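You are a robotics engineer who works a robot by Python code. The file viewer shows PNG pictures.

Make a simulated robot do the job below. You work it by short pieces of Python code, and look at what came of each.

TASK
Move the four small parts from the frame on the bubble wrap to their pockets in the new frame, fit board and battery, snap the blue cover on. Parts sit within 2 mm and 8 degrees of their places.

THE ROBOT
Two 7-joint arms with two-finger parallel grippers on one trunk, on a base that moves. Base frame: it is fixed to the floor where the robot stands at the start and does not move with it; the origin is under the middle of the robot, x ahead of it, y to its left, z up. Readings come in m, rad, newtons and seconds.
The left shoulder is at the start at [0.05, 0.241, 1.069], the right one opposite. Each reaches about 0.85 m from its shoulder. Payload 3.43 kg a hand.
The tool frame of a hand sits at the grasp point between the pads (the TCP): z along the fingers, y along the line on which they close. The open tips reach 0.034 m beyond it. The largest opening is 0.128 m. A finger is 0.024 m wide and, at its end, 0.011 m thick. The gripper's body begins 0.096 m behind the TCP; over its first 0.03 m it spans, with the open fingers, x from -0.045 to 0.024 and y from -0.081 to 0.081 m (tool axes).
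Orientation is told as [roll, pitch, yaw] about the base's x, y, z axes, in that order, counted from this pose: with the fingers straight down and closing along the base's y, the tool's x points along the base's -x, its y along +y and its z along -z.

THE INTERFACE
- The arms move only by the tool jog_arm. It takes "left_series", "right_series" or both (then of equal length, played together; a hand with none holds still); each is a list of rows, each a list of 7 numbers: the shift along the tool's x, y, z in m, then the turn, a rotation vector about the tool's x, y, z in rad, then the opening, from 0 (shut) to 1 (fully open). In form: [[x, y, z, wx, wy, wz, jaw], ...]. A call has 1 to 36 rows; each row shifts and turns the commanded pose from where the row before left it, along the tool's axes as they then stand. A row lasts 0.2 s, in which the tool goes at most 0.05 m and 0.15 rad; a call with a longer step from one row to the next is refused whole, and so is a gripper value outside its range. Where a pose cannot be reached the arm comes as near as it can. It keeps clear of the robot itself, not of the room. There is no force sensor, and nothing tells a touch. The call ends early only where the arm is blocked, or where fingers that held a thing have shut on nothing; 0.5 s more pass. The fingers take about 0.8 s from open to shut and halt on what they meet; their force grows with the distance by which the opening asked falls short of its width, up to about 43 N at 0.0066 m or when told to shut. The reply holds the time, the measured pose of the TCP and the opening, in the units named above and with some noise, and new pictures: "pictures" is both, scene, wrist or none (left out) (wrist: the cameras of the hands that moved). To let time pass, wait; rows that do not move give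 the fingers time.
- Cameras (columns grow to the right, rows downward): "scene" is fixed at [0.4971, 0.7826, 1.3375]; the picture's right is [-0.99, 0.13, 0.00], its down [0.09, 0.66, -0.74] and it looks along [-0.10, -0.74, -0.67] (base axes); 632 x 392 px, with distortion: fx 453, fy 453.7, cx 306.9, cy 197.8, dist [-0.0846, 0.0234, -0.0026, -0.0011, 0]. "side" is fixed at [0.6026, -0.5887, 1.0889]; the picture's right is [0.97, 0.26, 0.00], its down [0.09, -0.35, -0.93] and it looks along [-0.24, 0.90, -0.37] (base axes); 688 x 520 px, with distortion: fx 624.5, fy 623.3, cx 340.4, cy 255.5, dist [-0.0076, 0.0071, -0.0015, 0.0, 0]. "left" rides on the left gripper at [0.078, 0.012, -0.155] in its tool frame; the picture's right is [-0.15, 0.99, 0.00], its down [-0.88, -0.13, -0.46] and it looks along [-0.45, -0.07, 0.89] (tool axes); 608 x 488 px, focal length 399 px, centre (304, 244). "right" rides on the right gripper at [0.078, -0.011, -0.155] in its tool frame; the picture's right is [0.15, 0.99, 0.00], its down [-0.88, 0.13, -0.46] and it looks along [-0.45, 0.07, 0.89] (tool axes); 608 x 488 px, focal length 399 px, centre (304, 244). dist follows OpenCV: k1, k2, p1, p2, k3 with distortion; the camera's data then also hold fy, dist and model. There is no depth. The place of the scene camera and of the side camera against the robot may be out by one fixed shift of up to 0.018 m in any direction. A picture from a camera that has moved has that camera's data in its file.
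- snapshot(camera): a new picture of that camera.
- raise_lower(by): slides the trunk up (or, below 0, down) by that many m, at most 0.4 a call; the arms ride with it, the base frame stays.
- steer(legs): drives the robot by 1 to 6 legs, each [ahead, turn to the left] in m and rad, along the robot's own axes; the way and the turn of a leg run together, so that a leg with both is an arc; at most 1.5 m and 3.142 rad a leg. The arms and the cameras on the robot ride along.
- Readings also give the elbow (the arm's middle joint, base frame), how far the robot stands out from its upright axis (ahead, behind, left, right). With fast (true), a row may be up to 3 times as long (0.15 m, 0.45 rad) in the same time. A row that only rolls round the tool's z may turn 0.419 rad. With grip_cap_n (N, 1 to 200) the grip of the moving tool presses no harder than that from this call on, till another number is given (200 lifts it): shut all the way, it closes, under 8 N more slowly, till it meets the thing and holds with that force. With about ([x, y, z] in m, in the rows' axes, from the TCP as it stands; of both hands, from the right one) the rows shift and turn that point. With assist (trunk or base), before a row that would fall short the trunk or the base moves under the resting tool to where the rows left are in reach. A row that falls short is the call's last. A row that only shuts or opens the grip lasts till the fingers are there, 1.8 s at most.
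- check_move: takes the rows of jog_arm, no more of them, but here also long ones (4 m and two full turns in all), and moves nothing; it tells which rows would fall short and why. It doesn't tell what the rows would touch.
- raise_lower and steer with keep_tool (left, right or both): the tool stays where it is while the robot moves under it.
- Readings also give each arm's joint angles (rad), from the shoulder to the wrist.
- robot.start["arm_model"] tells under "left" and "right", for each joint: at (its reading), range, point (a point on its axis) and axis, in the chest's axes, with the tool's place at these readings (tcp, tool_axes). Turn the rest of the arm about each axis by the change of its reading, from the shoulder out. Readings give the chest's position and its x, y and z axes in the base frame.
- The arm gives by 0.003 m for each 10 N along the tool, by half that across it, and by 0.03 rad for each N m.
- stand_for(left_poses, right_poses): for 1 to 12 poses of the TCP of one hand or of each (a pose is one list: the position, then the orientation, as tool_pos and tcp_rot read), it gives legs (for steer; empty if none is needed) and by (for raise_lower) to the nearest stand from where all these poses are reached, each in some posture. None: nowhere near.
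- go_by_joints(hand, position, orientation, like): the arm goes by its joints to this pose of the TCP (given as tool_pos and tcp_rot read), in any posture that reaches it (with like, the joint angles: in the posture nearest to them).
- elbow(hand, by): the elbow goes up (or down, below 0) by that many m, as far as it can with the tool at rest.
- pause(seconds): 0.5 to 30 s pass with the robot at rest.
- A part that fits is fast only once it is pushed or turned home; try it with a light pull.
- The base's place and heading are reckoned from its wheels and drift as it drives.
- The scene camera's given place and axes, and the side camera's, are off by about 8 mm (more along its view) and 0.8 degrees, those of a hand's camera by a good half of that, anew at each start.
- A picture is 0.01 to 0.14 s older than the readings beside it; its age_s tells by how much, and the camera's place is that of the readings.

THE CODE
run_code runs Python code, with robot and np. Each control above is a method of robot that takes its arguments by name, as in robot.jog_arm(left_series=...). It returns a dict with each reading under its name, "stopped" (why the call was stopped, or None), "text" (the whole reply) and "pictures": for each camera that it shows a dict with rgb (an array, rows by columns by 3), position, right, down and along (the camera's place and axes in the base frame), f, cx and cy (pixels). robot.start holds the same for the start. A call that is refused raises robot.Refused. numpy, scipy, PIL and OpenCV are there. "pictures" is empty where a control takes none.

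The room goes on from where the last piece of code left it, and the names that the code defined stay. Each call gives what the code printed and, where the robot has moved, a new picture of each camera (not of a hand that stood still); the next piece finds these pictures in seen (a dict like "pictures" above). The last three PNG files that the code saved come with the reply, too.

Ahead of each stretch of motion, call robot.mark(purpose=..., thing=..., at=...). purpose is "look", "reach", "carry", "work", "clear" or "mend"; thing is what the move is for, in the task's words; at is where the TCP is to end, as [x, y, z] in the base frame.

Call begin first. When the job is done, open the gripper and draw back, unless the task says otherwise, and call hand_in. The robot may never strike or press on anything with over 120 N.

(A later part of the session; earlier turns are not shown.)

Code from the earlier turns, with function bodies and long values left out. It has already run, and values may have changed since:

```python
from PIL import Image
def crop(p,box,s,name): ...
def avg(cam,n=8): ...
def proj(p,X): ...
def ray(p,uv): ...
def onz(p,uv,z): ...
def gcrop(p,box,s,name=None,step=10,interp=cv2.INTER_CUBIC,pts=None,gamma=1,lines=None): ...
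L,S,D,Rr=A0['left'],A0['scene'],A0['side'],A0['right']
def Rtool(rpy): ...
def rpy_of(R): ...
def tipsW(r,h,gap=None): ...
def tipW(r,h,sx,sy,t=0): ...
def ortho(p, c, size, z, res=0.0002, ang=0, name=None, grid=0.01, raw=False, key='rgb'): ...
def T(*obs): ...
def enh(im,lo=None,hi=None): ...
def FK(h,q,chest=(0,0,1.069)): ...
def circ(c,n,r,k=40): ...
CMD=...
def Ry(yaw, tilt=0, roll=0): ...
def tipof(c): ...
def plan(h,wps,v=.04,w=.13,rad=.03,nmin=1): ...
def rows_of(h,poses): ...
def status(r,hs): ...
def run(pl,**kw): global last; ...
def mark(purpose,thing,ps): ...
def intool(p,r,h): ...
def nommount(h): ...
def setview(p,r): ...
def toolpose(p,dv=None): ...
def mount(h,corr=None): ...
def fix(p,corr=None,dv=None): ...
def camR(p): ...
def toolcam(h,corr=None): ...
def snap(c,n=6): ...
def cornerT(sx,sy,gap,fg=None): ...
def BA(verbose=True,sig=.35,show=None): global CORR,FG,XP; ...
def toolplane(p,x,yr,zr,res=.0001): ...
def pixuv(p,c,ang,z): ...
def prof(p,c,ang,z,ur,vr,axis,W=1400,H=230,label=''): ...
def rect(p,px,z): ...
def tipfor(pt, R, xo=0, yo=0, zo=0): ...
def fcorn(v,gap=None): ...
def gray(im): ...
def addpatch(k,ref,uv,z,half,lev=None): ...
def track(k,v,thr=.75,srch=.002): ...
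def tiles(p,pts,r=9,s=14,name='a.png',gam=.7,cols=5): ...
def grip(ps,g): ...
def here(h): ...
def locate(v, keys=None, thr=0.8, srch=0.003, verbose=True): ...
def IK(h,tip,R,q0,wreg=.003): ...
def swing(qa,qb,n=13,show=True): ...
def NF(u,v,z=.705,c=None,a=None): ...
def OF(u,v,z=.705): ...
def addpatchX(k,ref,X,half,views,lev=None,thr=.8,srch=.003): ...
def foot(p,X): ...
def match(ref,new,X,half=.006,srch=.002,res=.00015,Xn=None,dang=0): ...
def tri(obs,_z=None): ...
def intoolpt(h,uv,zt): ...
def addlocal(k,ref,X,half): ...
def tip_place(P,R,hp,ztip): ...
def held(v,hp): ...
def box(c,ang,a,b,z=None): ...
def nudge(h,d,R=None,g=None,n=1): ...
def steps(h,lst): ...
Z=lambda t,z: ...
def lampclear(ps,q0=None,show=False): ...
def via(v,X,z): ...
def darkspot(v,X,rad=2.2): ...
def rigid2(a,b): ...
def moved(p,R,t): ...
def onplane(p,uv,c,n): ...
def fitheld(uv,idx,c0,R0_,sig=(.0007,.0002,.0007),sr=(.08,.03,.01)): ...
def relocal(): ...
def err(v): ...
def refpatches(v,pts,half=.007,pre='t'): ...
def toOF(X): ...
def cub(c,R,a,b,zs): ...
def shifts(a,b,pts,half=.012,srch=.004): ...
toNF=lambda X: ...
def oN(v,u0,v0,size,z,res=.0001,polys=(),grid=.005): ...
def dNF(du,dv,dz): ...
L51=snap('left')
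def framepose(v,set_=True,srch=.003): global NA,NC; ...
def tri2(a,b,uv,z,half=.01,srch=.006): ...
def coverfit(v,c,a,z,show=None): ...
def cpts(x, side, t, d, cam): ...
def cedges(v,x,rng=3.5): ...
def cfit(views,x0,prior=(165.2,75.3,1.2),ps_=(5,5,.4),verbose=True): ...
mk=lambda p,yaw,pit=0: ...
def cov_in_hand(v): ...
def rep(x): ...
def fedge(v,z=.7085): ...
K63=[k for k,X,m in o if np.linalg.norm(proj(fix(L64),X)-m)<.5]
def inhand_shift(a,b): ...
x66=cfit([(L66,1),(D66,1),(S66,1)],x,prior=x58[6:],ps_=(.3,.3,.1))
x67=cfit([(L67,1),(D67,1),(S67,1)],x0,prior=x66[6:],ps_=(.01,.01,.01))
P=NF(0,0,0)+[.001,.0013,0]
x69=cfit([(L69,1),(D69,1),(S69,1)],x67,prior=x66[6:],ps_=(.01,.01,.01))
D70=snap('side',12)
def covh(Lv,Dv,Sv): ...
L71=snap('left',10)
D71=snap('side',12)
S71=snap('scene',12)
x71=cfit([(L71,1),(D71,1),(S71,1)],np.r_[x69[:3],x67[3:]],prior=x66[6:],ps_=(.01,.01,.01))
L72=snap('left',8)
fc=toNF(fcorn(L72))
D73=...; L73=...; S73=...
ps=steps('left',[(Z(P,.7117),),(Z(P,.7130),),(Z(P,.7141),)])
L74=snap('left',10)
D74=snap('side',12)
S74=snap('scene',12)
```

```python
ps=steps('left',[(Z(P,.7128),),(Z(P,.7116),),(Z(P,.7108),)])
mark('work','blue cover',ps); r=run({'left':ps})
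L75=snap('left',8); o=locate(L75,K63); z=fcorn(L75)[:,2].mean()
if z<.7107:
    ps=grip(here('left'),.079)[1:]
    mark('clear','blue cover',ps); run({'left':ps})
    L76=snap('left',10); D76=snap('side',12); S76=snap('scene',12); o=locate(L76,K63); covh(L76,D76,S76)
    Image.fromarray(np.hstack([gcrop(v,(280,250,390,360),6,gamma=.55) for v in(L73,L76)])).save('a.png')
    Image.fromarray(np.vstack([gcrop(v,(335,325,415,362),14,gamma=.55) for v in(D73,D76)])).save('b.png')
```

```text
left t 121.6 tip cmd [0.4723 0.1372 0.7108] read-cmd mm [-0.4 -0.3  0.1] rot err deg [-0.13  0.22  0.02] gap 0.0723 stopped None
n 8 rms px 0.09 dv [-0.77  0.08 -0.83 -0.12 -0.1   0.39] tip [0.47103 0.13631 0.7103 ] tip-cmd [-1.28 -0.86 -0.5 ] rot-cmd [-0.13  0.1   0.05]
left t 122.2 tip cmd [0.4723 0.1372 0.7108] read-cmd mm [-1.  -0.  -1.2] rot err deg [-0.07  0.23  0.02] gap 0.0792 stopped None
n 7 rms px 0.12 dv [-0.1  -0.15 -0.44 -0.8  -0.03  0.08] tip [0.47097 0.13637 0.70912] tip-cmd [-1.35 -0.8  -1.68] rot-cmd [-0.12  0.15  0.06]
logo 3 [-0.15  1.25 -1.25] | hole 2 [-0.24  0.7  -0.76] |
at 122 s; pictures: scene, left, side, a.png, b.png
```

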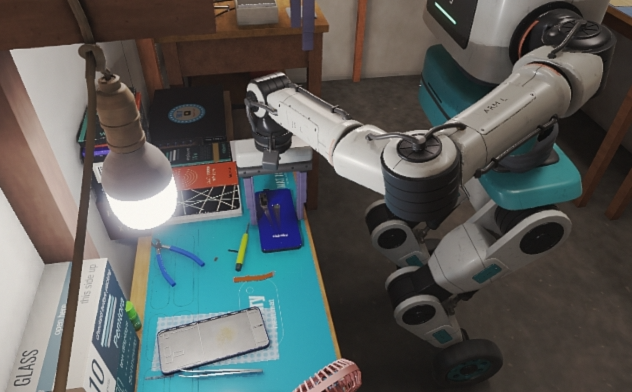

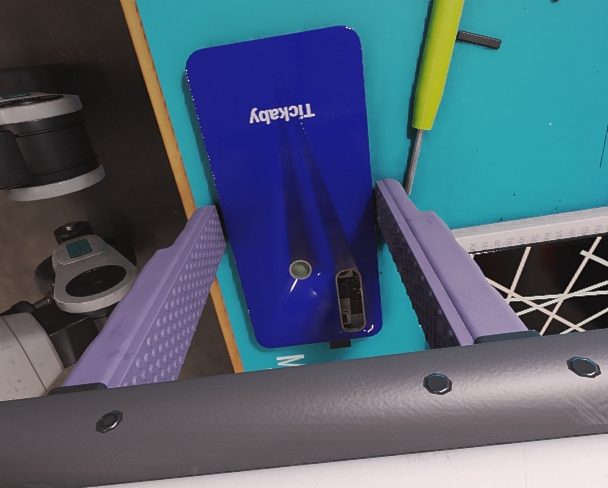

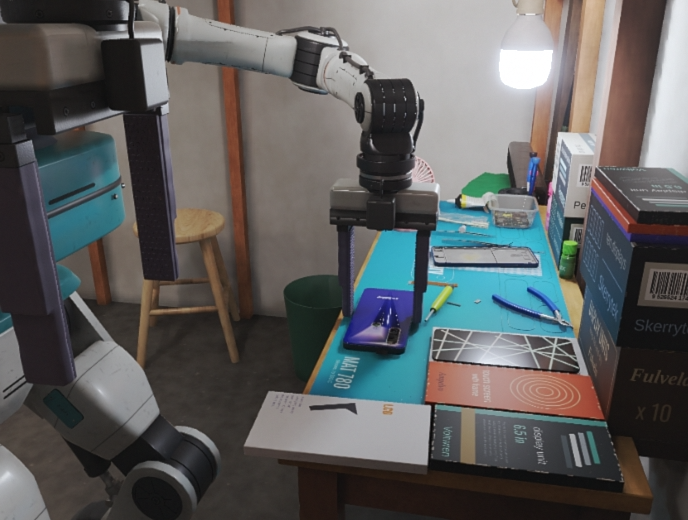

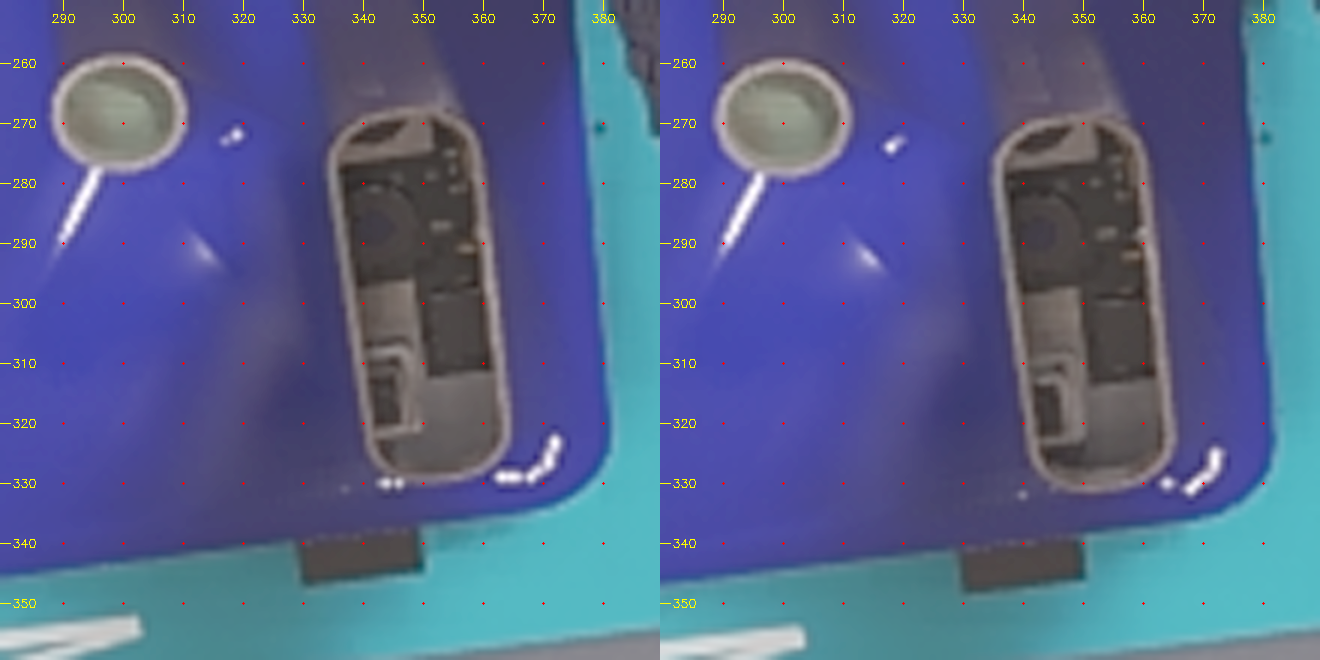

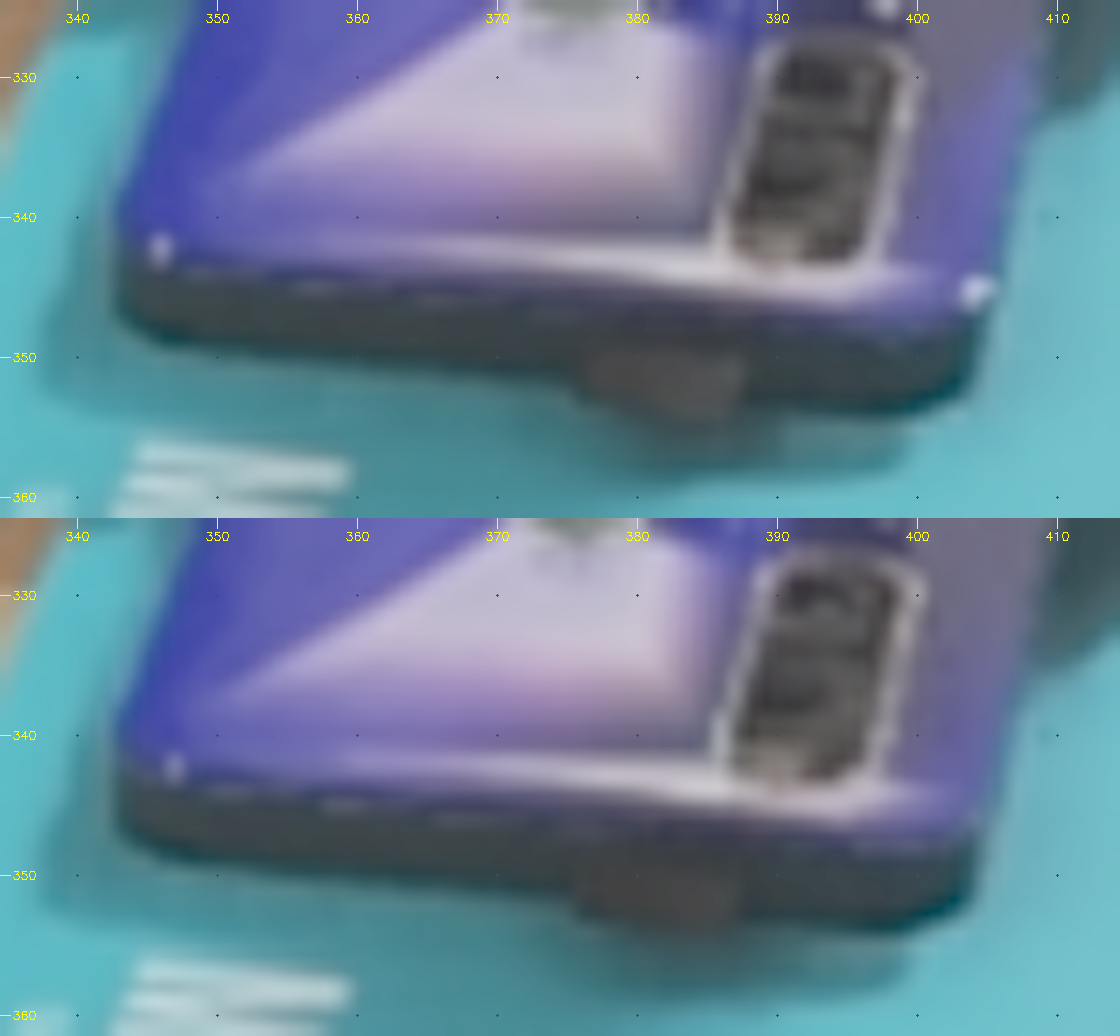

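```python
t0=tipof(CMD['left'])
ps=steps('left',[(Z(t0,.7165),None,.083)])
sv=CMD['left']; CMD['left']=dict(p=ps[-1][0],R=ps[-1][1],g=ps[-1][2])
ps+=plan('left',[(Z(t0,.76),None,.11),(np.array([.41,.19,.87]),None,.128)],v=.04,rad=.025); CMD['left']=sv
print(lampclear(ps))
mark('clear','blue cover',ps); run({'left':ps},grip_cap_n=200)
L77=snap('left',8); D77=snap('side',12); S77=snap('scene',12)
Image.fromarray(np.vstack([gcrop(v,(120,120,370,392),3,step=40) for v in(S,S77)])).save('a.png')
Image.fromarray(np.vstack([gcrop(v,(230,140,640,490),2,step=40) for v in(D,D77)])).save('b.png')
Image.fromarray(np.hstack([ortho(v,(.66,.215),(.16,.2),.706,.0003,grid=.02) for v in(S,S77)])).save('c.png')
```

```text
[162. 158. 152. 151. 155. 161. 168. 171.]
left t 124.3 tip cmd [0.41 0.19 0.87] read-cmd mm [-0.6 -0.3 -0.9] rot err deg [-0.35  0.1   0.02] gap 0.1264 stopped None
at 124 s; pictures: scene, left, side, a.png, b.png, c.png
```

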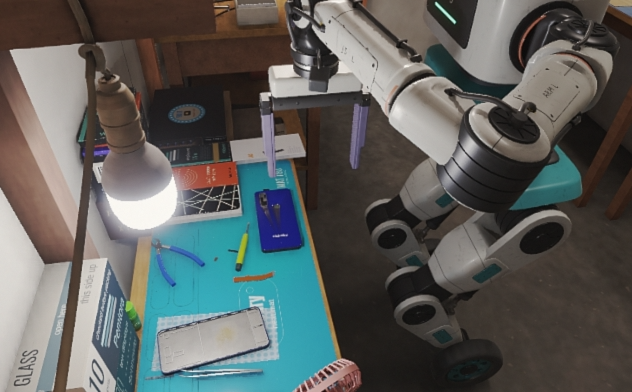

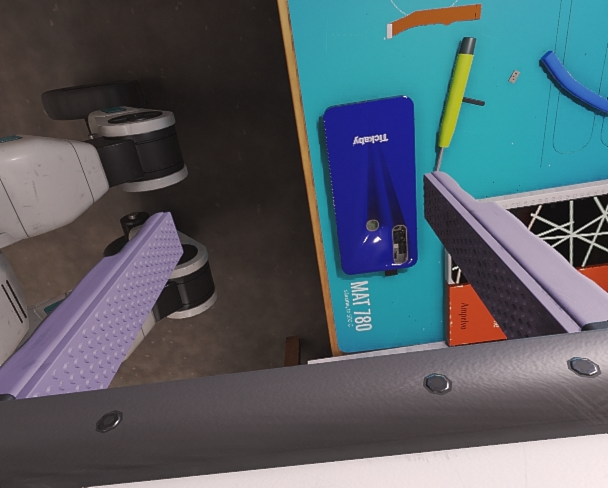

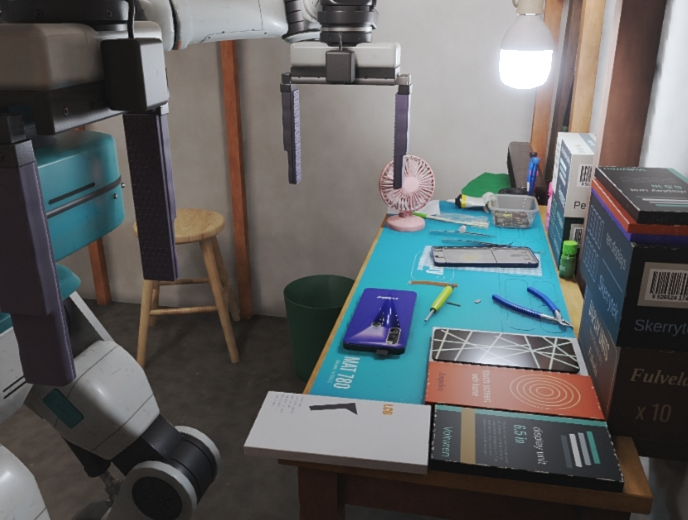

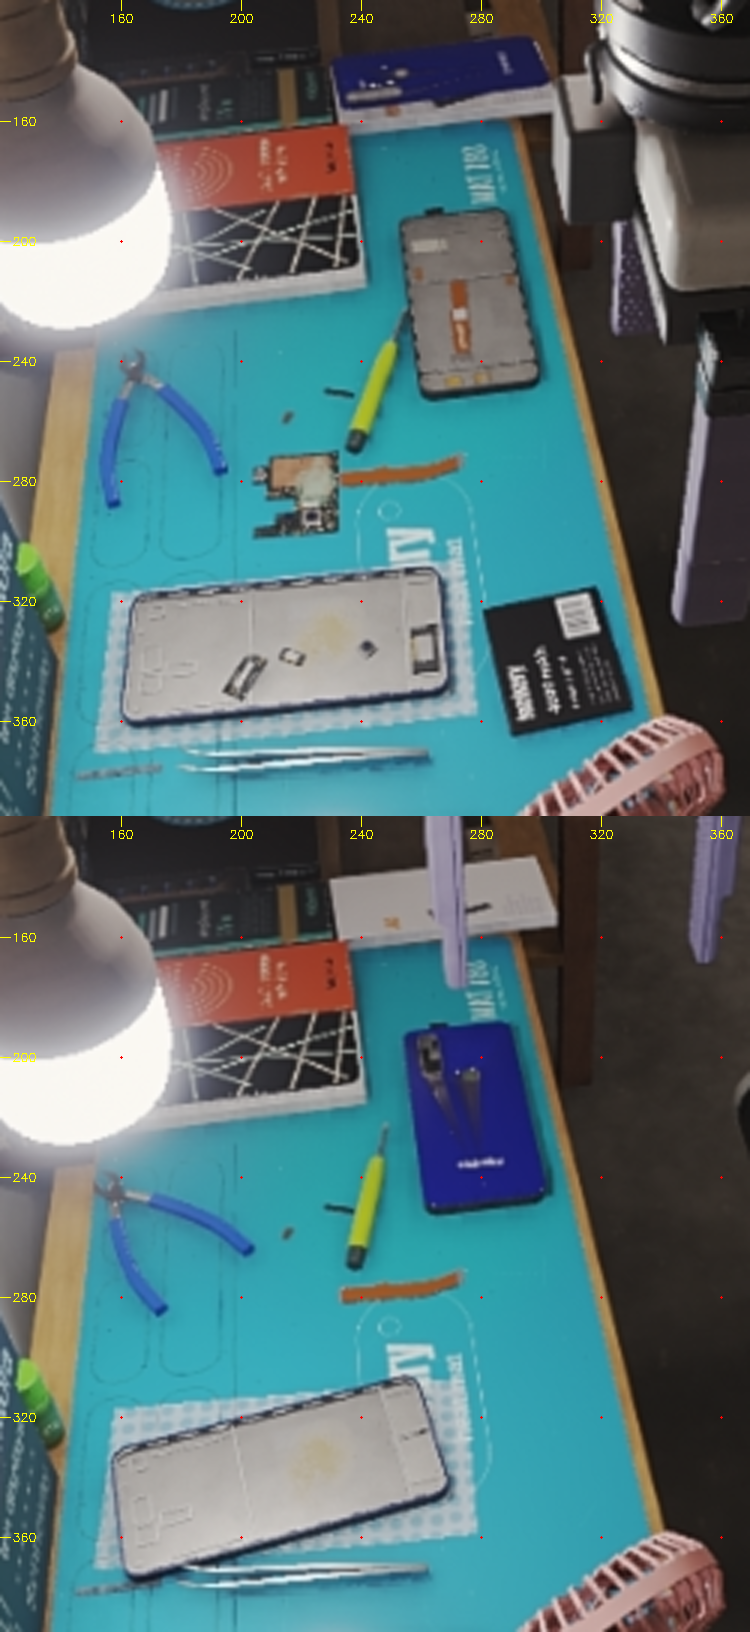

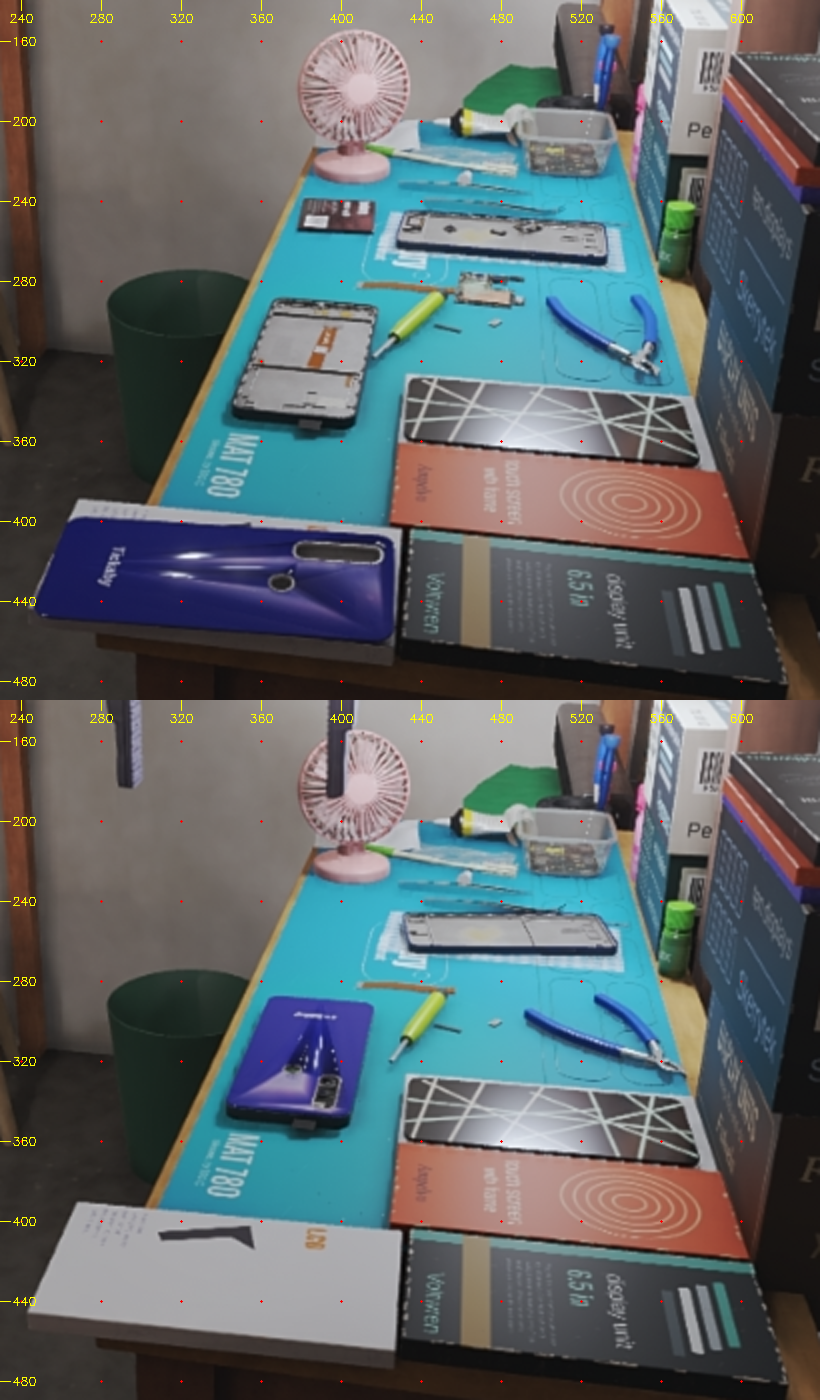

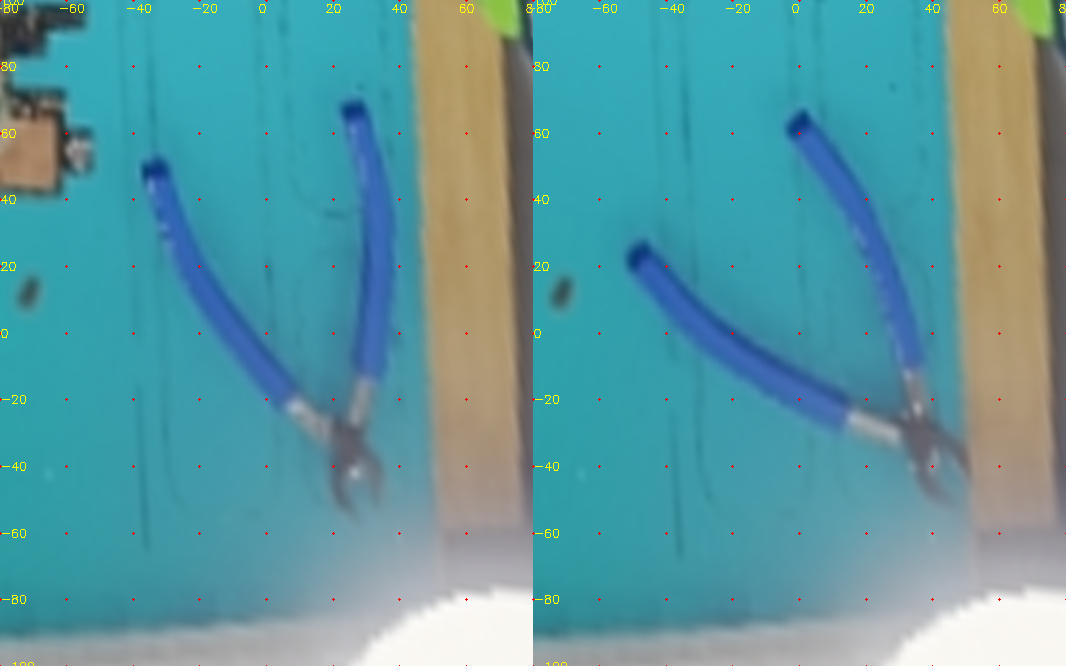

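Request:
hand_in()

```text
Handed in.
```

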